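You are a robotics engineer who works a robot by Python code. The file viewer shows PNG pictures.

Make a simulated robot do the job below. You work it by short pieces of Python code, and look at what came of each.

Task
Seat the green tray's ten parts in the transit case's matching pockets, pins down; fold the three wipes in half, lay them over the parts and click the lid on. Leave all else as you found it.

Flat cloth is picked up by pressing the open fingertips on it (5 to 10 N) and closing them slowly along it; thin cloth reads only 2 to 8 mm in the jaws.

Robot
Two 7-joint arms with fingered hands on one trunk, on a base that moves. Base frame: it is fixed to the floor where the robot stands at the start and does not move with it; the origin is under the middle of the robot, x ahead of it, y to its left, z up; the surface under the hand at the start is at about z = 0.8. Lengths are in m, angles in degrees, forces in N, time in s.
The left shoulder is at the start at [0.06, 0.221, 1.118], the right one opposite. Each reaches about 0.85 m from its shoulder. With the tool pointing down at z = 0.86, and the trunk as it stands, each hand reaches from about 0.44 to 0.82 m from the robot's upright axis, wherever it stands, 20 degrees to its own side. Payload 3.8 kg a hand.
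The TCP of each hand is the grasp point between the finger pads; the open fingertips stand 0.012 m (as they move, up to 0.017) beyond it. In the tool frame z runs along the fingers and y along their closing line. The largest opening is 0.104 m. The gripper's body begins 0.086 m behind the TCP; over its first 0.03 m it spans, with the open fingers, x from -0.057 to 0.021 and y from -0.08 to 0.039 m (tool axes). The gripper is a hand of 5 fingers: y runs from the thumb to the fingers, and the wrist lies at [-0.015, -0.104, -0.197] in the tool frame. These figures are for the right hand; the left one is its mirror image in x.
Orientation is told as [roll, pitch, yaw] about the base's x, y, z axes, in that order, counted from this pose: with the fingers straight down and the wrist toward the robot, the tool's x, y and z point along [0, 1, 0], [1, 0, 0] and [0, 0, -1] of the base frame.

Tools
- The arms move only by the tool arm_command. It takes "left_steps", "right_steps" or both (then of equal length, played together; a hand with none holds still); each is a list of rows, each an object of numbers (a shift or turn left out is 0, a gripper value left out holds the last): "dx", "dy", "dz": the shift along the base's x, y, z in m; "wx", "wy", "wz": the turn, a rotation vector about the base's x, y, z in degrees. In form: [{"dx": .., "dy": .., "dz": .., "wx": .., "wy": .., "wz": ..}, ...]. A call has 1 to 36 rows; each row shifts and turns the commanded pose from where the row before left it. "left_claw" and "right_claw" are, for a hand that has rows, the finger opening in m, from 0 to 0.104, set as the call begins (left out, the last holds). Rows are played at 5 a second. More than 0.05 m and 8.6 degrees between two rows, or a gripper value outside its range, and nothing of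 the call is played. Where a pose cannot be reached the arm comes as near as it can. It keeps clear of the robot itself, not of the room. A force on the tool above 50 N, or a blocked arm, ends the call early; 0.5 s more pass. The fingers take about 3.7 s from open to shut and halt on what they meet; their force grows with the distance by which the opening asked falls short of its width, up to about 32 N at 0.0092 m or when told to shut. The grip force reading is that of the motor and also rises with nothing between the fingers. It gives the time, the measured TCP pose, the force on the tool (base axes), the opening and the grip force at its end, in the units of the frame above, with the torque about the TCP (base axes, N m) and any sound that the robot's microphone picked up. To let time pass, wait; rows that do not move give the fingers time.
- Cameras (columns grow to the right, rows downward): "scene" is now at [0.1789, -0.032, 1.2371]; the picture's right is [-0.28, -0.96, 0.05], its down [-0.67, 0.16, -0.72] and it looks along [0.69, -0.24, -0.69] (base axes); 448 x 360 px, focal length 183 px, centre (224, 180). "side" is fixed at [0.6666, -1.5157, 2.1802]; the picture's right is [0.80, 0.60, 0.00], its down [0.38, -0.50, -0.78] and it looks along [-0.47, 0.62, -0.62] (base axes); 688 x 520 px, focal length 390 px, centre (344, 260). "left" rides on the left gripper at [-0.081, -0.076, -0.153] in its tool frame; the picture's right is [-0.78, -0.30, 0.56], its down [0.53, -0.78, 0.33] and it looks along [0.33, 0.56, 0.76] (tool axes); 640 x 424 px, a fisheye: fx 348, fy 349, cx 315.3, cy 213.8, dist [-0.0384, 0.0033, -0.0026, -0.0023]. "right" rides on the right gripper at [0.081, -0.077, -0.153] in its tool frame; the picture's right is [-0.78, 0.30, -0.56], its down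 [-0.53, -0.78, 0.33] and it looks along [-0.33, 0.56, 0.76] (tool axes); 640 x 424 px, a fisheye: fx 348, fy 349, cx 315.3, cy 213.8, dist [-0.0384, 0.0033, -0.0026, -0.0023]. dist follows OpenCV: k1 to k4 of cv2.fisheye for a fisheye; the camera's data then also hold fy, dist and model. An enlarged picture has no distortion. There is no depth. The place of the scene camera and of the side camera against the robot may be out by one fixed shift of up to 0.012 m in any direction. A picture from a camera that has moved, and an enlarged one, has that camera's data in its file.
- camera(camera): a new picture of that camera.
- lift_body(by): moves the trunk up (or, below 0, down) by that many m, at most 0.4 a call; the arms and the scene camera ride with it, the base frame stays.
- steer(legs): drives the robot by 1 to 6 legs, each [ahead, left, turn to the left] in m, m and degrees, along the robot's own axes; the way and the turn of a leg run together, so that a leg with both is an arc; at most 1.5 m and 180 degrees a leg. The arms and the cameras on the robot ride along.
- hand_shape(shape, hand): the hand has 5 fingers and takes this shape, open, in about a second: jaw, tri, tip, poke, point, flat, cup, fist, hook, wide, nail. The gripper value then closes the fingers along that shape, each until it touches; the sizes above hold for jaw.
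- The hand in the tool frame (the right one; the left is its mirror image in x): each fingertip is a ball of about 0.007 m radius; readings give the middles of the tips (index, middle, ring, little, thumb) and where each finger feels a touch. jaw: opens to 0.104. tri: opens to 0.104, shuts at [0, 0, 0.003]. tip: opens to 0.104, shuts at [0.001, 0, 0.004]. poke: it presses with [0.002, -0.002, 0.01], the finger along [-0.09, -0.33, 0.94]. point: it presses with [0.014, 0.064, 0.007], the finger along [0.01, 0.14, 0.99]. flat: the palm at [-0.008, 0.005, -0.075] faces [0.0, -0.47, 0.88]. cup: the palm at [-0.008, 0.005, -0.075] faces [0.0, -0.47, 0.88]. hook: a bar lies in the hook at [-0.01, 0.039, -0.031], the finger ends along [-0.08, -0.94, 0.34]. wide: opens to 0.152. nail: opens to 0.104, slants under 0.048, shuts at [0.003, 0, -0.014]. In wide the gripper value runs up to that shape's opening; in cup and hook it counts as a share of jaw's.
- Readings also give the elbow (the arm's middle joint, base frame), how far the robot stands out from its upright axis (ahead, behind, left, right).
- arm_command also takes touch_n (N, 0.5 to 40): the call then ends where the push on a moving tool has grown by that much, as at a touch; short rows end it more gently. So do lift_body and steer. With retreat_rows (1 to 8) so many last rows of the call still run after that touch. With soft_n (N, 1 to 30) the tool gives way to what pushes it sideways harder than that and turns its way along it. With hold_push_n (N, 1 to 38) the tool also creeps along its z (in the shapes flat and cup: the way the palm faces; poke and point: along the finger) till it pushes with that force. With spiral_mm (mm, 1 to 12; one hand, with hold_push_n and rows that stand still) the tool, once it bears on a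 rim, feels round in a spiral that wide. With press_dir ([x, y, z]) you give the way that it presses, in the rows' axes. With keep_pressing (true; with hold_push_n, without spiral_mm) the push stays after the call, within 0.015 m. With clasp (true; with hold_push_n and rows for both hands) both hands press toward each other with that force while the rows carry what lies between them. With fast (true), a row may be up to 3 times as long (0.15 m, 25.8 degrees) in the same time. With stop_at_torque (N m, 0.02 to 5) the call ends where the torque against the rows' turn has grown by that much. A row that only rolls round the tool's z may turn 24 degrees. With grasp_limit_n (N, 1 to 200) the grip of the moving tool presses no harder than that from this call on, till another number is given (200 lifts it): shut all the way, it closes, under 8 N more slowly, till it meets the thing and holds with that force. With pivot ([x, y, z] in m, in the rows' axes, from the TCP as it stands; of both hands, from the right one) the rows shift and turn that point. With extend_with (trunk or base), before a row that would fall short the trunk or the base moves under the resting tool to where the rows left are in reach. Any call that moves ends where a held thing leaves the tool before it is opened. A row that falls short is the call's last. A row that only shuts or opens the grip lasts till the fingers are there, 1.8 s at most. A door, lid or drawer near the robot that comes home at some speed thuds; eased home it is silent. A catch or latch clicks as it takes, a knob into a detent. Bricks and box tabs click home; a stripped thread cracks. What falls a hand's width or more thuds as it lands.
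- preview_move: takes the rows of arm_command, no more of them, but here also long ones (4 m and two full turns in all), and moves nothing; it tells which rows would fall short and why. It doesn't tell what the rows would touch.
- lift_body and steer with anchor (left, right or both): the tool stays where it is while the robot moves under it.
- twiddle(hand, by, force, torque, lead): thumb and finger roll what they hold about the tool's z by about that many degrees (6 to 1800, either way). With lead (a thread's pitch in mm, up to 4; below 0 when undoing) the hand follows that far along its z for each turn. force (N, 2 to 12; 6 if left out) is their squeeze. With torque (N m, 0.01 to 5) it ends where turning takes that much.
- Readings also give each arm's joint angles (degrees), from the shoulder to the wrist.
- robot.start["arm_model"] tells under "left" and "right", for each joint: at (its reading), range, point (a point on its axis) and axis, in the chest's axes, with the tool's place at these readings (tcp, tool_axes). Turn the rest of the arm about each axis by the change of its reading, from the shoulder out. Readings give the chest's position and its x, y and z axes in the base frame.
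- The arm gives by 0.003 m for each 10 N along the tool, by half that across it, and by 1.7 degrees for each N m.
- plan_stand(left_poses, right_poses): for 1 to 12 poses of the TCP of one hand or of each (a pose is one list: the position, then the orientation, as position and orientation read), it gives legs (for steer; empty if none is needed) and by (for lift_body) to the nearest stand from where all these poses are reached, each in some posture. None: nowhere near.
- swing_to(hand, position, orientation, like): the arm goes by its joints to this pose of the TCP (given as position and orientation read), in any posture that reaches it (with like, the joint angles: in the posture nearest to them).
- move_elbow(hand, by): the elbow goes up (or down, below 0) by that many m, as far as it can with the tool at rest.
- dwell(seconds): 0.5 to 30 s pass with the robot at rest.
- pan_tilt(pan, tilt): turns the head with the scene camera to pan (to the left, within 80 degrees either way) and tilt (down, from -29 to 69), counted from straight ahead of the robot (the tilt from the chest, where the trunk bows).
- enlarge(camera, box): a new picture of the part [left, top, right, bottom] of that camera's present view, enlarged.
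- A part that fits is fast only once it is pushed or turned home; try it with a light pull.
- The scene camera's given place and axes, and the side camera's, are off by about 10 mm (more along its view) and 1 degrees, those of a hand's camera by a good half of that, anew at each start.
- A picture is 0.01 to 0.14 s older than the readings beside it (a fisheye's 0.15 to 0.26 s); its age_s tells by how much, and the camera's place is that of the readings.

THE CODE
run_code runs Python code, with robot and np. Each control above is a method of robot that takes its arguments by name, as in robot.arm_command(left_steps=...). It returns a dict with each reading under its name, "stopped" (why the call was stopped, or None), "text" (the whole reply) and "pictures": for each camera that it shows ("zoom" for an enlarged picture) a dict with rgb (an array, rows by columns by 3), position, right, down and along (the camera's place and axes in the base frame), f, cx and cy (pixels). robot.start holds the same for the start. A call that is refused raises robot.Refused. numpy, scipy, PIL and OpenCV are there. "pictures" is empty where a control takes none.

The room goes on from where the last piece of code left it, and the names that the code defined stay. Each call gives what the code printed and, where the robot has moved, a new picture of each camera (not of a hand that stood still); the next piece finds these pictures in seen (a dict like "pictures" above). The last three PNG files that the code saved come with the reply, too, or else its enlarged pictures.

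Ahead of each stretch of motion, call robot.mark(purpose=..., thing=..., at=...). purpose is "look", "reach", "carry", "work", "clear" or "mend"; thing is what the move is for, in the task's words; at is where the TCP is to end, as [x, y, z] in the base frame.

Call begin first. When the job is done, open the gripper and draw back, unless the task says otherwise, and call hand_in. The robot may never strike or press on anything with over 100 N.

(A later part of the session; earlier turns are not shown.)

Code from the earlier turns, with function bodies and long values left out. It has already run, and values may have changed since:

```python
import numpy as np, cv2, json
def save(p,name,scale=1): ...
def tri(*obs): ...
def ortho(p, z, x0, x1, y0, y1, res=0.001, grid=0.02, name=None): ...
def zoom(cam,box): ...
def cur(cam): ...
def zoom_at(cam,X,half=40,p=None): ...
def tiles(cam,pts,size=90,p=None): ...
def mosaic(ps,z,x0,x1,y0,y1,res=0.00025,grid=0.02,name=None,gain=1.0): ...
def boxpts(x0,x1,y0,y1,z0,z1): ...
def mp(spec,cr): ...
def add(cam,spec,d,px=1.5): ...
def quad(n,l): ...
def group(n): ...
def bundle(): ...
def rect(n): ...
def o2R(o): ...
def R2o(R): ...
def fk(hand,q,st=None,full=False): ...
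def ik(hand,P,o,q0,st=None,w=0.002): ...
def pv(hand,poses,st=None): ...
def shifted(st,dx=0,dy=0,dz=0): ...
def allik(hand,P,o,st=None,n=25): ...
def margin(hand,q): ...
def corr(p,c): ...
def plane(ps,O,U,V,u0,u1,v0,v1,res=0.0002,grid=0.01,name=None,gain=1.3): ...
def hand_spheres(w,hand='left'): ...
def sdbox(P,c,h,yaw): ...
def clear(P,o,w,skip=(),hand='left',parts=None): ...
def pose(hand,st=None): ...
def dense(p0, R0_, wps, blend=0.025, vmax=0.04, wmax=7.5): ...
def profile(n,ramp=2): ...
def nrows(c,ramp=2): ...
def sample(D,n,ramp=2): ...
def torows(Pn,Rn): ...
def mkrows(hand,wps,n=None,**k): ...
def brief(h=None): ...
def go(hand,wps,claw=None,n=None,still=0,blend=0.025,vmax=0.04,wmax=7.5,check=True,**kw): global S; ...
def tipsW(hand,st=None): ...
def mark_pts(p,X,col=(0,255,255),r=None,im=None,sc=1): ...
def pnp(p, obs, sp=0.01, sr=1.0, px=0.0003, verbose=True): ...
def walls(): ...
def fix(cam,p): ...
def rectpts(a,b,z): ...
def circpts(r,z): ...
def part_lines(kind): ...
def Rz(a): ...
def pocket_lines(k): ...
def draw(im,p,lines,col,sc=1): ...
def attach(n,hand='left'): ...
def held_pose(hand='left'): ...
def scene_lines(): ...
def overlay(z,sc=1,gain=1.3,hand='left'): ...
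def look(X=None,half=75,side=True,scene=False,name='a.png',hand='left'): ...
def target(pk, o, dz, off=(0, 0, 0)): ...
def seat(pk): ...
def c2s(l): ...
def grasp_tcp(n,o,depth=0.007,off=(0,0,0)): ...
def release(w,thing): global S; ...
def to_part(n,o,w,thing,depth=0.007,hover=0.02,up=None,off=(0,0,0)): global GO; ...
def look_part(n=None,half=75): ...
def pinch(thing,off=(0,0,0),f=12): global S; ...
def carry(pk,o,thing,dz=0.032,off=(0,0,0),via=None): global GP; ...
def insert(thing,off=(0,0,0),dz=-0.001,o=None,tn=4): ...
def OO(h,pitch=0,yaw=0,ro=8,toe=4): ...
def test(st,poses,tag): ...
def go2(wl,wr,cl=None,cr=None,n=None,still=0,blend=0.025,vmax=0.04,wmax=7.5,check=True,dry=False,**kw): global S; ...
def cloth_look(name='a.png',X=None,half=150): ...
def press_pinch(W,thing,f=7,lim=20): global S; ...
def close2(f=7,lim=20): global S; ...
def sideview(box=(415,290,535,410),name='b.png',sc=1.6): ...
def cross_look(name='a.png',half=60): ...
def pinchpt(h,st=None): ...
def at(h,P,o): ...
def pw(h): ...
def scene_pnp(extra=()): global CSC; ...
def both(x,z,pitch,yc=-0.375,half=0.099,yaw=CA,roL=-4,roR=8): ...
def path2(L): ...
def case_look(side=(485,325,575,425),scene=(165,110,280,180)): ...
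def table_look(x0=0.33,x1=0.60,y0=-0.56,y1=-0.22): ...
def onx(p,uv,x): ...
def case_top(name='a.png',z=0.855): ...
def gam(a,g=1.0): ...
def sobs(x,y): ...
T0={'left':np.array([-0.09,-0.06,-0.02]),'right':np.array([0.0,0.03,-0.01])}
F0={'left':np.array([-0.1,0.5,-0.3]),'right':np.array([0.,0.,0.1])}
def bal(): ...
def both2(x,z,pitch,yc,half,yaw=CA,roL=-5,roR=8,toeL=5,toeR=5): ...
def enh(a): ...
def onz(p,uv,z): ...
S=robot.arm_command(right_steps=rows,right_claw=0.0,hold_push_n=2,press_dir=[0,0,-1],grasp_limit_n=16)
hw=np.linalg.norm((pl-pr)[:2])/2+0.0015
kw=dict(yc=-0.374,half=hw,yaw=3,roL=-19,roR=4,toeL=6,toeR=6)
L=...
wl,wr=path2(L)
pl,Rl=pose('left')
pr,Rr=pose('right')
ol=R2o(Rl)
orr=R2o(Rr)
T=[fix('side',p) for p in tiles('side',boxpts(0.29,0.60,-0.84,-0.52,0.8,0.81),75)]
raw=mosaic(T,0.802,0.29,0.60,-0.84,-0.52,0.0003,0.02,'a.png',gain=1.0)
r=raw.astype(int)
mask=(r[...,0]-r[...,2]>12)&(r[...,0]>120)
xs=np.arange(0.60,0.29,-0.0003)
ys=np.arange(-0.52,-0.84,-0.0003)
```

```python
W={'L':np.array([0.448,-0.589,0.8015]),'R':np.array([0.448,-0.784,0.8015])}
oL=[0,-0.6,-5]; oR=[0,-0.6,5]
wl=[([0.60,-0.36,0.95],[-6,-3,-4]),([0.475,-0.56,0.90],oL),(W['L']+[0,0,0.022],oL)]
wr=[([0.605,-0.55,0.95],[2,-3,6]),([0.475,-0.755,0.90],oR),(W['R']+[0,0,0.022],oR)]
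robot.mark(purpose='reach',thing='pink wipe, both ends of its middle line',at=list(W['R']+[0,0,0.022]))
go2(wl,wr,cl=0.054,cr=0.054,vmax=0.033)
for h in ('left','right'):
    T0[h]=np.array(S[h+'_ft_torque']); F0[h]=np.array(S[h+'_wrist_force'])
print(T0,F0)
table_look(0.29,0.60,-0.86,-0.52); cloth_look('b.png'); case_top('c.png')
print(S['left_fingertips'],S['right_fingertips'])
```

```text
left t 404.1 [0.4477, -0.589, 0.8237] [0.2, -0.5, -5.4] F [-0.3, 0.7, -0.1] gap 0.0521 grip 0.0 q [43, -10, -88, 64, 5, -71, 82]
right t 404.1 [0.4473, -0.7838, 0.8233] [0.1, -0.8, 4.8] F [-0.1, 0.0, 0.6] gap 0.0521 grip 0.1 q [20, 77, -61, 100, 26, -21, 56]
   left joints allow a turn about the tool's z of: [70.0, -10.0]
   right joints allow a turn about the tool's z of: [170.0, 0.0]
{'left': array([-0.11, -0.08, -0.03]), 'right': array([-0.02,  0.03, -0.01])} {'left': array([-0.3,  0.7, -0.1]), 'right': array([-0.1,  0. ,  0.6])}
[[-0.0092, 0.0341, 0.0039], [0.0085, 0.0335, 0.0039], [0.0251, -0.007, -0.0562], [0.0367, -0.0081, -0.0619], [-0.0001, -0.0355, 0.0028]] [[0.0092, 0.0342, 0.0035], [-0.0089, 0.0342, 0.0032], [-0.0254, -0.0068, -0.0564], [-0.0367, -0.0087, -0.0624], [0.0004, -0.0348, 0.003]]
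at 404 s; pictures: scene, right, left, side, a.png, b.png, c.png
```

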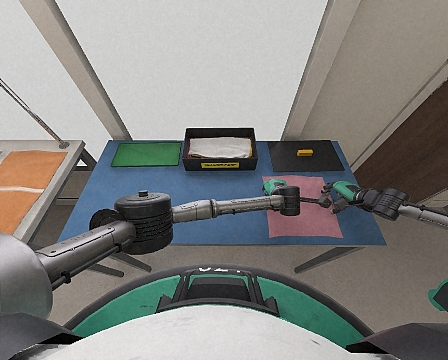

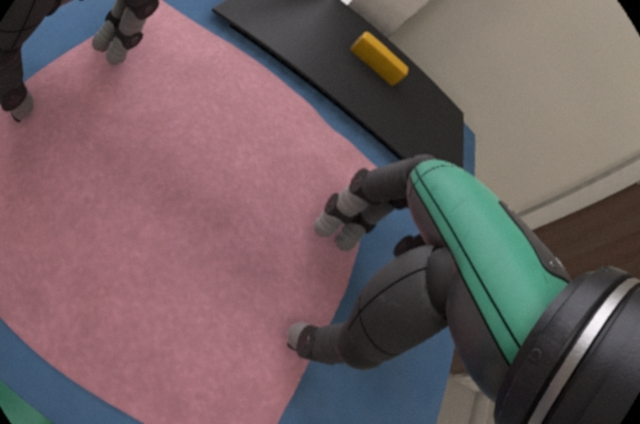

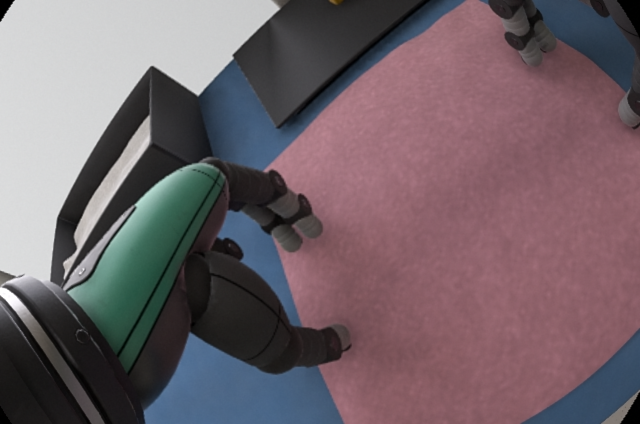

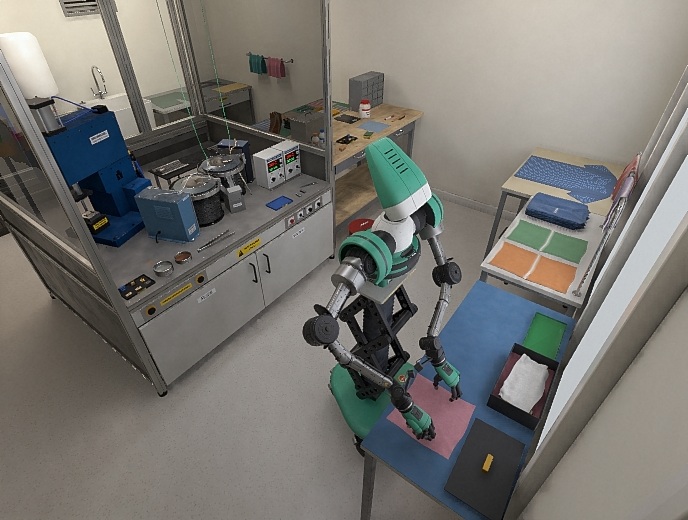

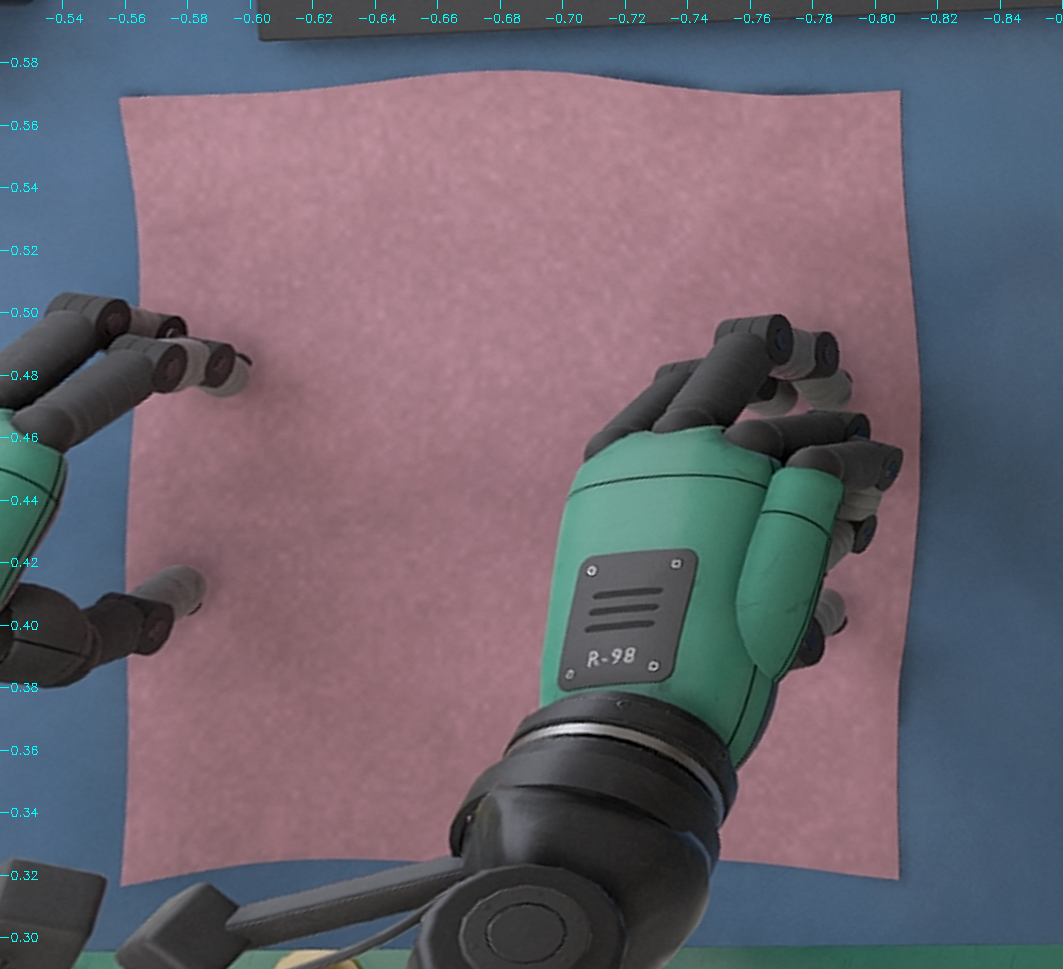

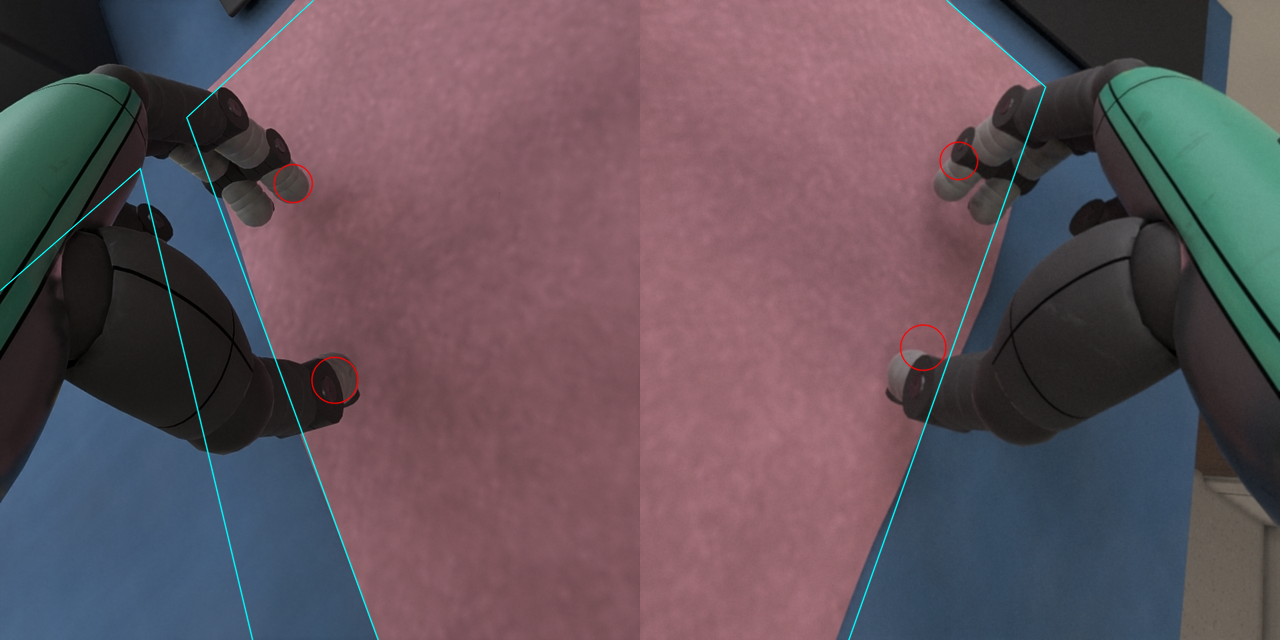

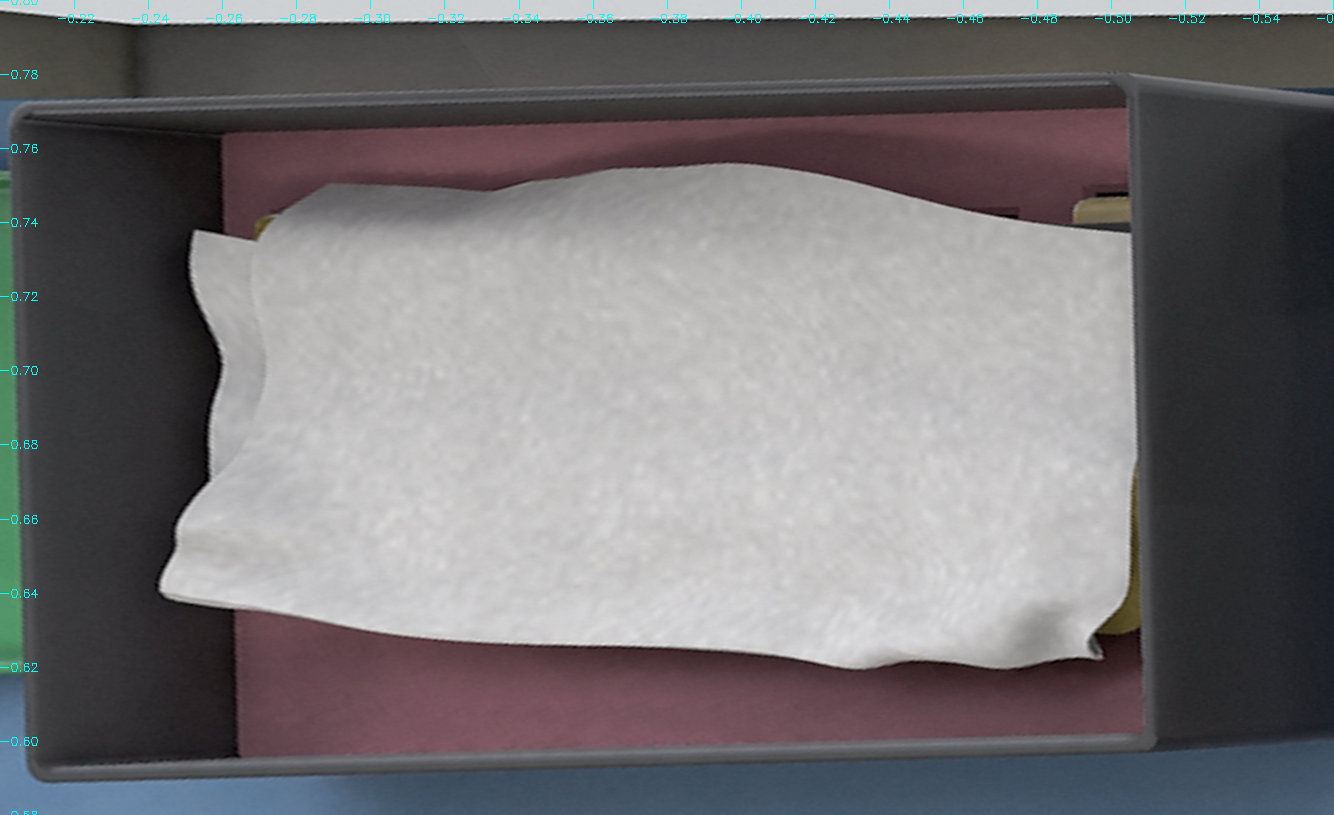

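```python
robot.mark(purpose='reach',thing='pink wipe',at=[0.45,-0.686,0.813])
go2([([0.4475,-0.589,0.8145],oL)],[([0.4520,-0.7838,0.8145],oR)],n=2,still=6,hold_push_n=4.5,press_dir=[0,0,-1])
b=bal()
cross_look('a.png')
```

```text
left t 406.1 [0.4478, -0.5899, 0.8158] [0.1, -0.8, -5.0] F [0.6, -0.5, 4.0] gap 0.054 grip 0.1 q [42, -11, -88, 62, 4, -70, 83]
right t 406.1 [0.4522, -0.784, 0.8144] [0.0, -0.5, 4.8] F [-1.5, -0.1, 4.8] gap 0.0526 grip 0.0 q [21, 75, -62, 98, 28, -21, 54]
   left joints allow a turn about the tool's z of: [70.0, -10.0]
   right joints allow a turn about the tool's z of: [180.0, 0.0]
left Fz 4.1 Fx 0.9 rx 0.0244 finger share 0.87 tips [[-0.0092, 0.0341, 0.0039], [0.0096, 0.0339, 0.0038], [-0.0001, -0.0355, 0.0028]]
right Fz 4.2 Fx -1.4 rx 0.0346 finger share 1.01 tips [[0.0092, 0.0342, 0.0035], [-0.0094, 0.0331, 0.0041], [0.0001, -0.0344, 0.0027]]
at 406 s; pictures: scene, right, left, side, a.png
```

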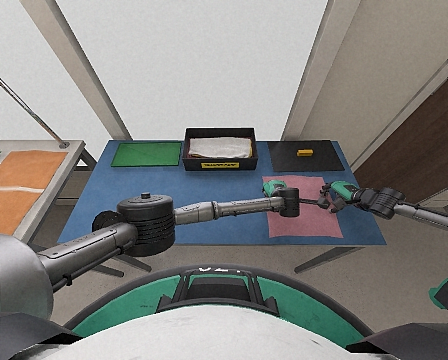

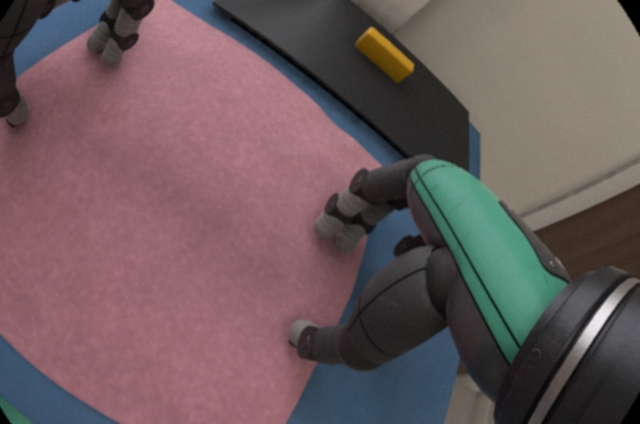

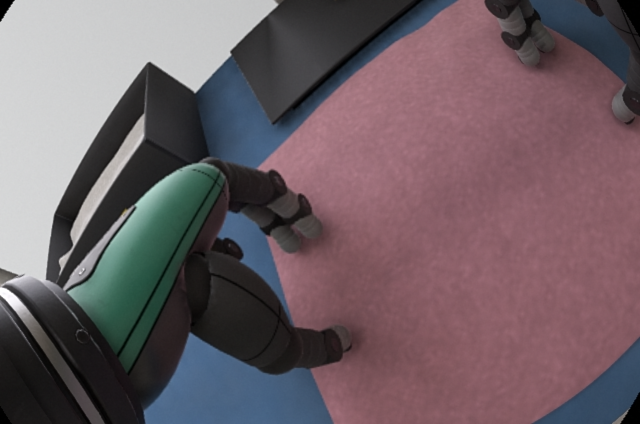

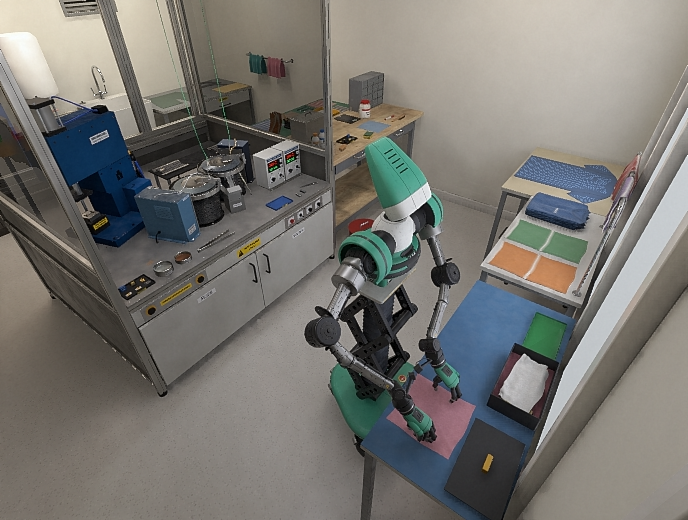

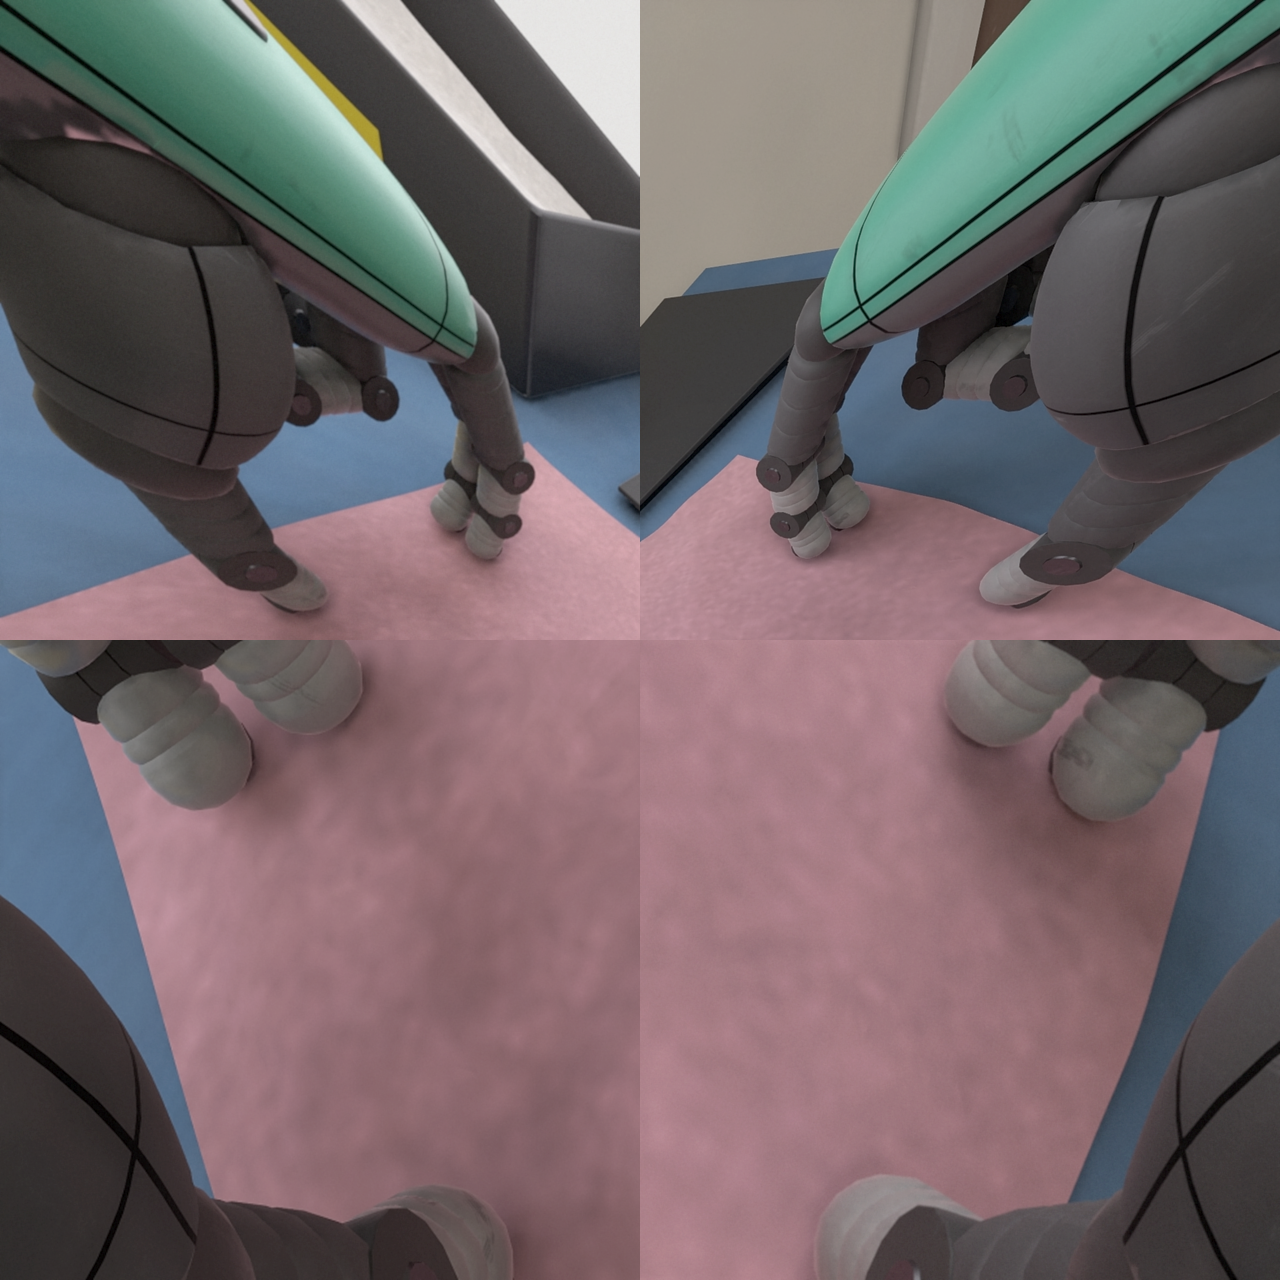

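```python
robot.mark(purpose='work',thing='pink wipe',at=[0.45,-0.686,0.815])
S=robot.arm_command(left_steps=[{'wy':-0.3}]+[{'dx':0.}]*3,right_steps=[{'wy':-0.6}]+[{'dx':0.}]*3,hold_push_n=4.5,press_dir=[0,0,-1]); brief()
b=bal()
print([l for l in S['text'].split('\n') if 'touch' in l or 'feel' in l])
```

```text
left t 407.4 [0.4481, -0.5896, 0.8156] [-0.1, -0.8, -5.0] F [-0.3, 0.0, 4.2] gap 0.0543 grip 0.0 q [42, -11, -88, 62, 4, -70, 83]
right t 407.4 [0.4526, -0.7835, 0.8151] [-0.2, -0.9, 4.8] F [0.9, -0.4, 5.2] gap 0.0549 grip 0.1 q [20, 75, -62, 98, 26, -21, 55]
   left joints allow a turn about the tool's z of: [70.0, -10.0]
   right joints allow a turn about the tool's z of: [180.0, 0.0]
left Fz 4.3 Fx 0.0 rx -0.0372 finger share 0.02 tips [[-0.0092, 0.0341, 0.0039], [0.0096, 0.0339, 0.0038], [-0.0001, -0.0355, 0.0028]]
right Fz 4.6 Fx 1.0 rx -0.0372 finger share 0.00 tips [[0.0092, 0.0342, 0.0035], [-0.0088, 0.035, 0.0038], [0.0002, -0.0345, 0.0033]]
[]
at 407 s; pictures: scene, side
```

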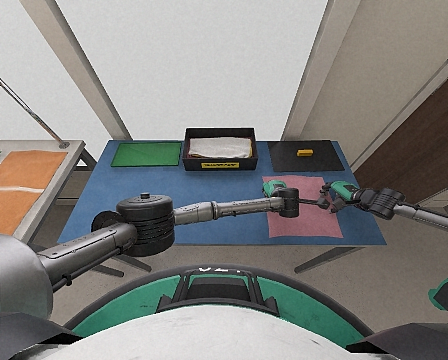

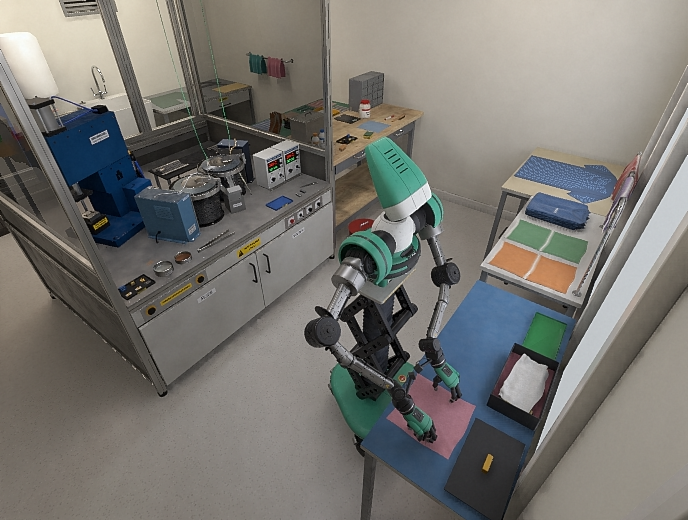

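```python
S=robot.arm_command(left_steps=[{'wy':0.18}]+[{'dx':0.}]*2,right_steps=[{'wy':0.33}]+[{'dx':0.}]*2,hold_push_n=4.5,press_dir=[0,0,-1]); brief()
b=bal()
```

```text
left t 408.4 [0.4481, -0.5898, 0.8155] [-0.1, -0.8, -4.9] F [-0.4, 0.1, 4.0] gap 0.0543 grip 0.0 q [42, -11, -88, 62, 4, -70, 83]
right t 408.4 [0.4528, -0.7836, 0.8142] [-0.3, -0.9, 4.8] F [0.6, -0.5, 3.6] gap 0.054 grip 0.0 q [20, 75, -62, 98, 26, -21, 55]
   left joints allow a turn about the tool's z of: [70.0, -10.0]
   right joints allow a turn about the tool's z of: [180.0, 0.0]
left Fz 4.1 Fx -0.1 rx -0.0314 finger share 0.10 tips [[-0.0092, 0.0341, 0.0039], [0.0081, 0.0343, 0.0045], [-0.0001, -0.0355, 0.0028]]
right Fz 3.0 Fx 0.7 rx -0.0159 finger share 0.31 tips [[0.0094, 0.0347, 0.0045], [-0.0089, 0.0336, 0.0029], [0.0006, -0.0351, 0.0021]]
at 408 s; pictures: scene, side
```

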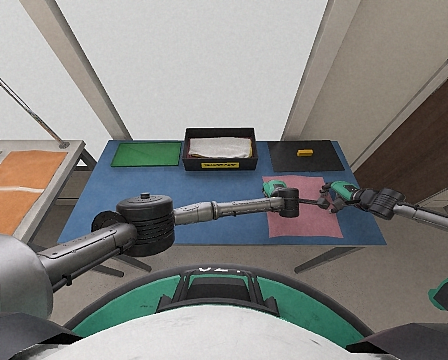

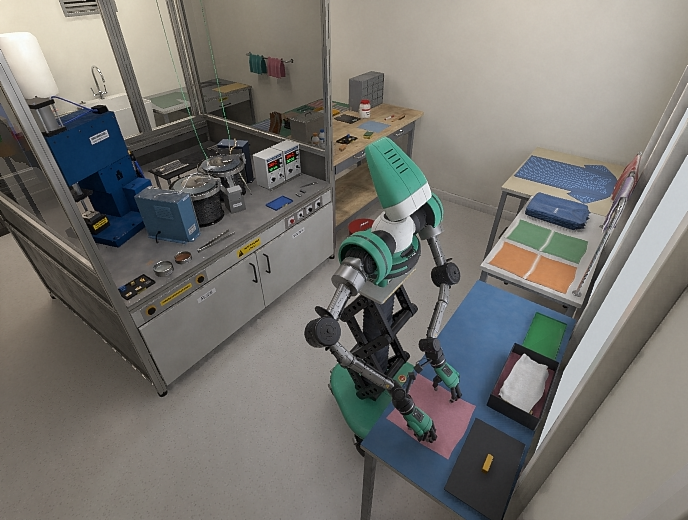

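```python
S=robot.arm_command(left_steps=[{'wy':0.22}]+[{'dx':0.}]*11,right_steps=[{'wy':0.14}]+[{'dx':0.}]*11,left_claw=0.0,right_claw=0.0,hold_push_n=4.5,press_dir=[0,0,-1],grasp_limit_n=16); brief()
b=bal()
cross_look('a.png')
```

```text
left t 411.3 [0.4471, -0.5895, 0.8167] [-0.2, -0.3, -5.0] F [-0.9, 0.0, 3.8] gap 0.0036 grip 14.3 q [42, -11, -87, 62, 4, -70, 83]
right t 411.3 [0.4524, -0.7828, 0.8147] [-0.2, -0.5, 4.9] F [0.6, 0.8, 4.6] gap 0.0006 grip 15.3 q [20, 75, -62, 98, 27, -21, 54]
   left joints allow a turn about the tool's z of: [70.0, -10.0]
   right joints allow a turn about the tool's z of: [180.0, 0.0]
left Fz 3.9 Fx -0.6 rx -0.0034 finger share 0.37 tips [[-0.0092, 0.0241, 0.0039], [0.0082, 0.0008, 0.0051], [-0.0003, -0.0099, 0.0034]]
right Fz 4.0 Fx 0.7 rx -0.0069 finger share 0.61 tips [[0.009, -0.0012, 0.0027], [-0.0075, 0.0013, 0.004], [-0.0001, -0.015, 0.0022]]
at 412 s; pictures: scene, right, left, side, a.png
```

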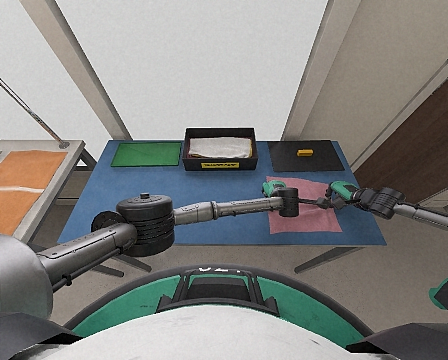

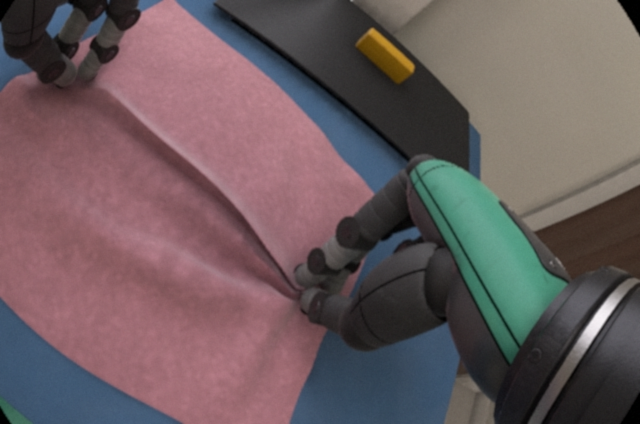

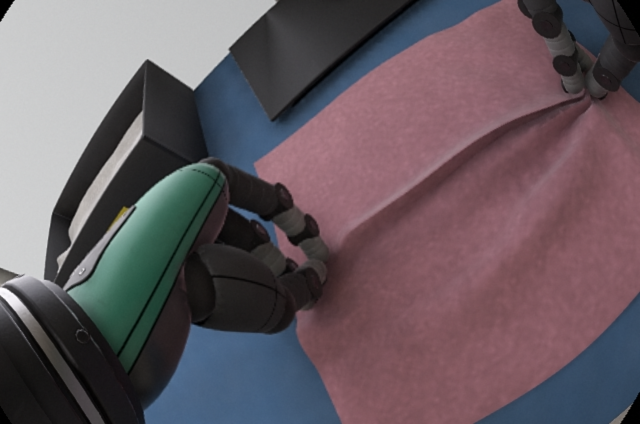

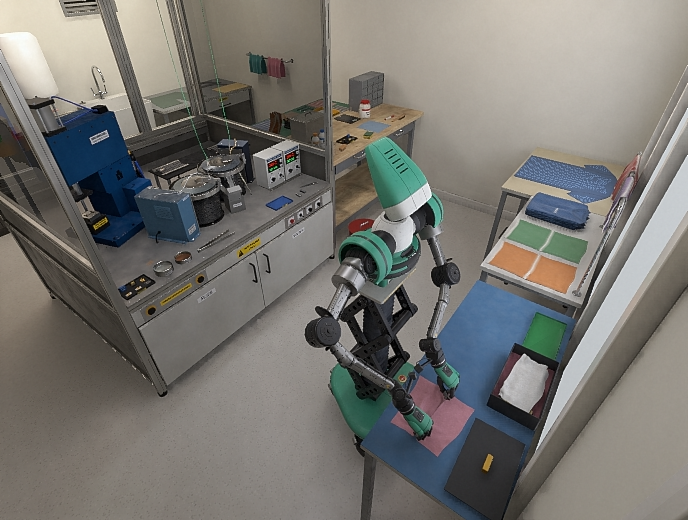

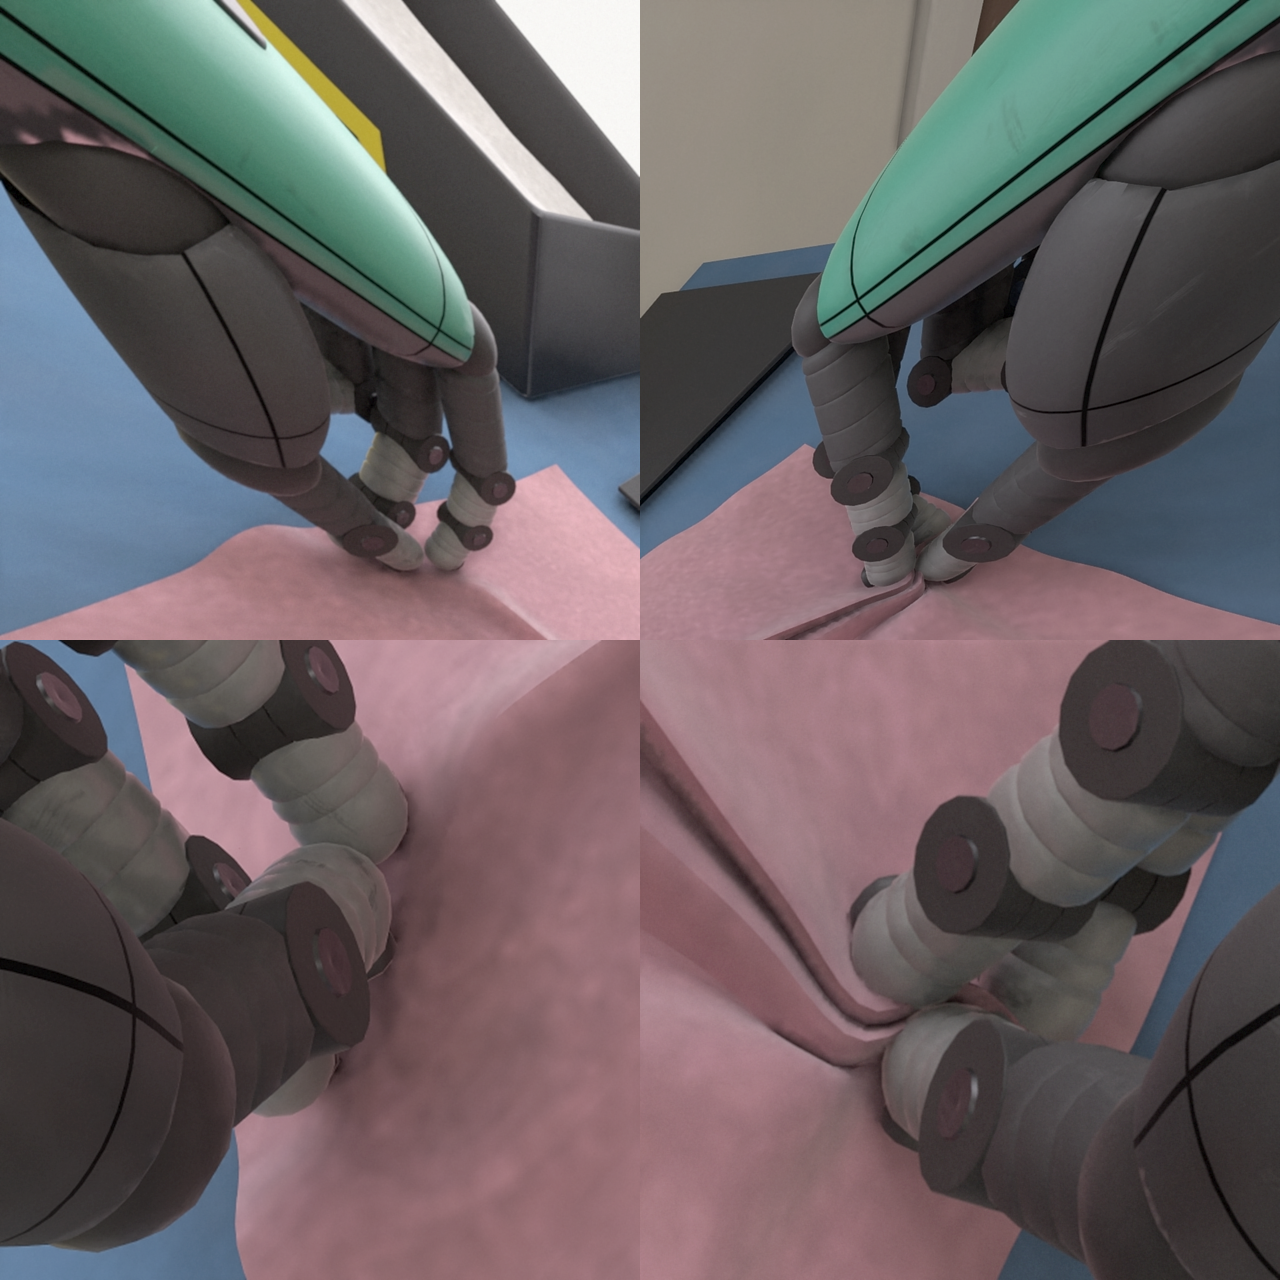

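```python
print([l for l in S['text'].split('\n') if l.startswith('left')])
table_look(0.30,0.62,-0.85,-0.52)
z=zoom('left',[200,130,460,424]); save(z,'b.png',1.6)
z=zoom('right',[0,0,260,200]); save(z,'c.png',1.6)
```

```text
['left_position: [0.4471, -0.5895, 0.8167]', 'left_orientation: [-0.2, -0.3, -5.0]', 'left_wrist_force: [-0.9, 0.0, 3.8]', 'left_mean force: [-0.93, 0.38, 5.03]', 'left_ft_torque: [-0.07, -0.06, -0.02]', 'left_finger_gap: 0.0036', 'left_grip_force: 14.3', 'left_shape: tri', 'left_fingertips: [[-0.0092, 0.0241, 0.0039], [0.0082, 0.0008, 0.0051], [0.0251, -0.007, -0.0562], [0.0367, -0.0081, -0.0619], [-0.0003, -0.0099, 0.0034]]', 'left_joint angles: [42.2, -10.7, -87.4, 62.0, 4.0, -69.9, 82.6]', 'left_elbow: [0.2531, -0.261, 1.1]', "left joints allow a turn about the tool's z of: [70.0, -10.0]"]
at 412 s; pictures: a.png, b.png, c.png
```

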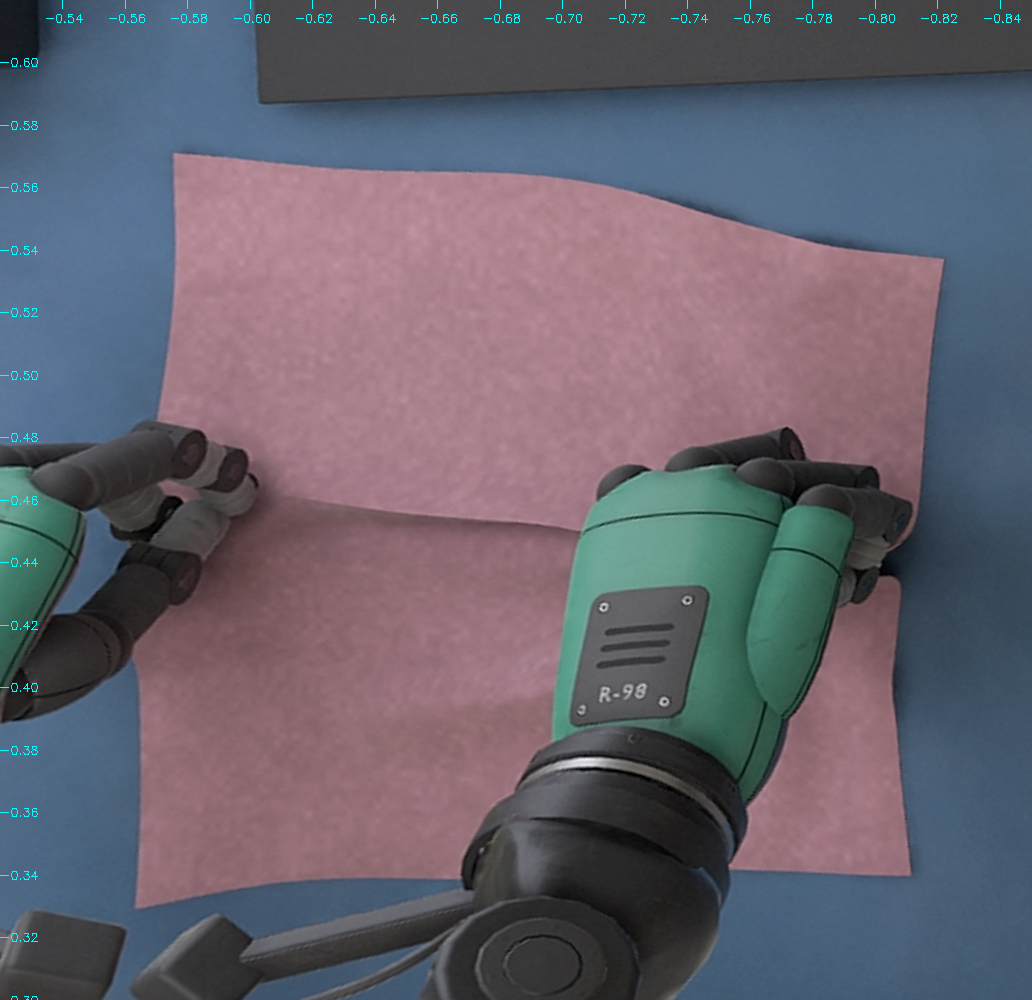

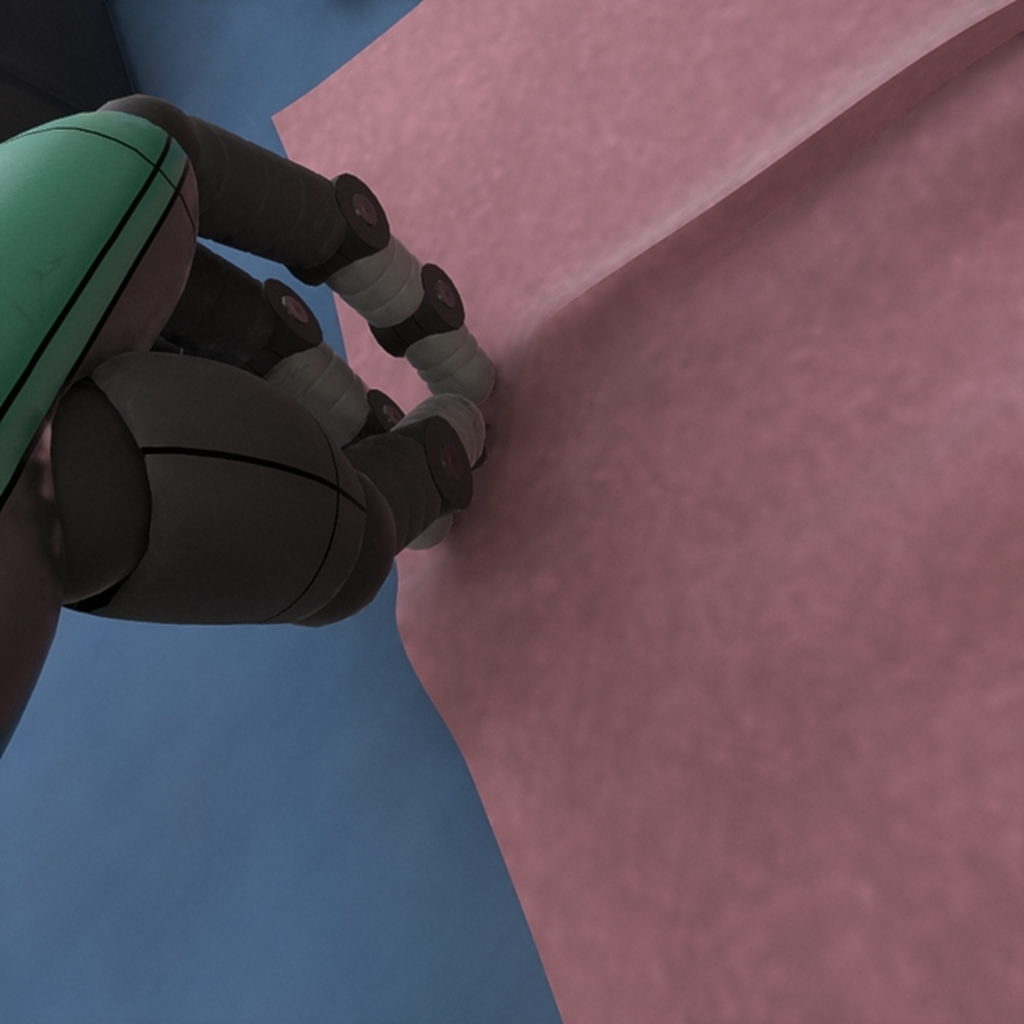

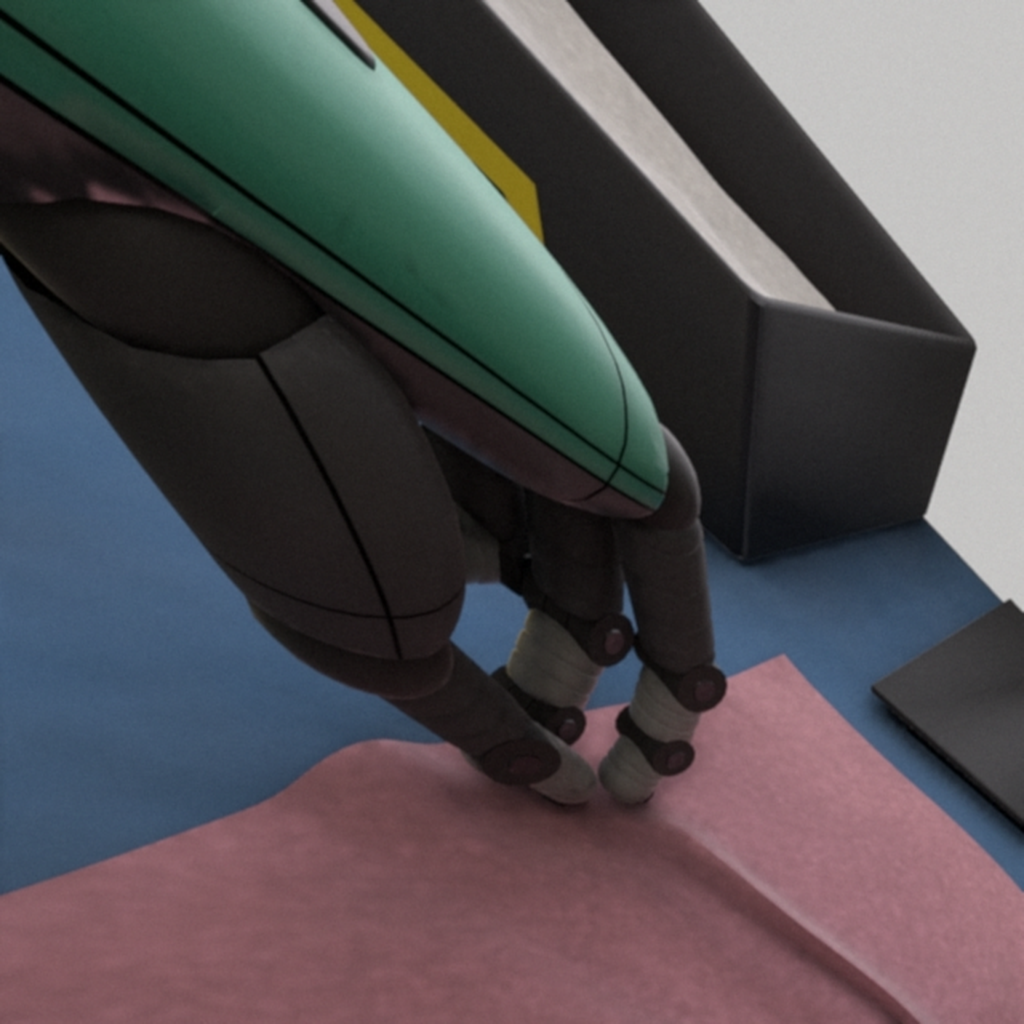

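```python
robot.mark(purpose='mend',thing='pink wipe',at=[0.450,-0.595,0.8155])
rows=[{'dz':0.005},{'dz':0.004}]+[{'dx':0.0006,'dy':-0.0011,'wy':-0.03}]*5+[{'dx':0.}]*3
S=robot.arm_command(left_steps=rows,left_claw=0.052,grasp_limit_n=22); brief('left')
T0['left']=np.array(S['left_ft_torque']); F0['left']=np.array(S['left_wrist_force']); print(T0,F0,S['left_fingertips'])
table_look(0.30,0.62,-0.85,-0.52)
cross_look('b.png')
```

```text
left t 414.5 [0.4507, -0.5949, 0.8231] [-0.1, -0.3, -5.0] F [-0.3, 0.6, 0.0] gap 0.0507 grip 0.1 q [43, -12, -87, 61, 4, -70, 82]
   left joints allow a turn about the tool's z of: [70.0, -10.0]
{'left': array([-0.1 , -0.06, -0.02]), 'right': array([-0.02,  0.03, -0.01])} {'left': array([-0.3,  0.6,  0. ]), 'right': array([-0.1,  0. ,  0.6])} [[-0.0088, 0.0329, 0.0041], [0.0088, 0.0327, 0.0041], [0.0251, -0.007, -0.0562], [0.0352, -0.0089, -0.0616], [0.0004, -0.0346, 0.003]]
at 414 s; pictures: scene, left, side, a.png, b.png
```

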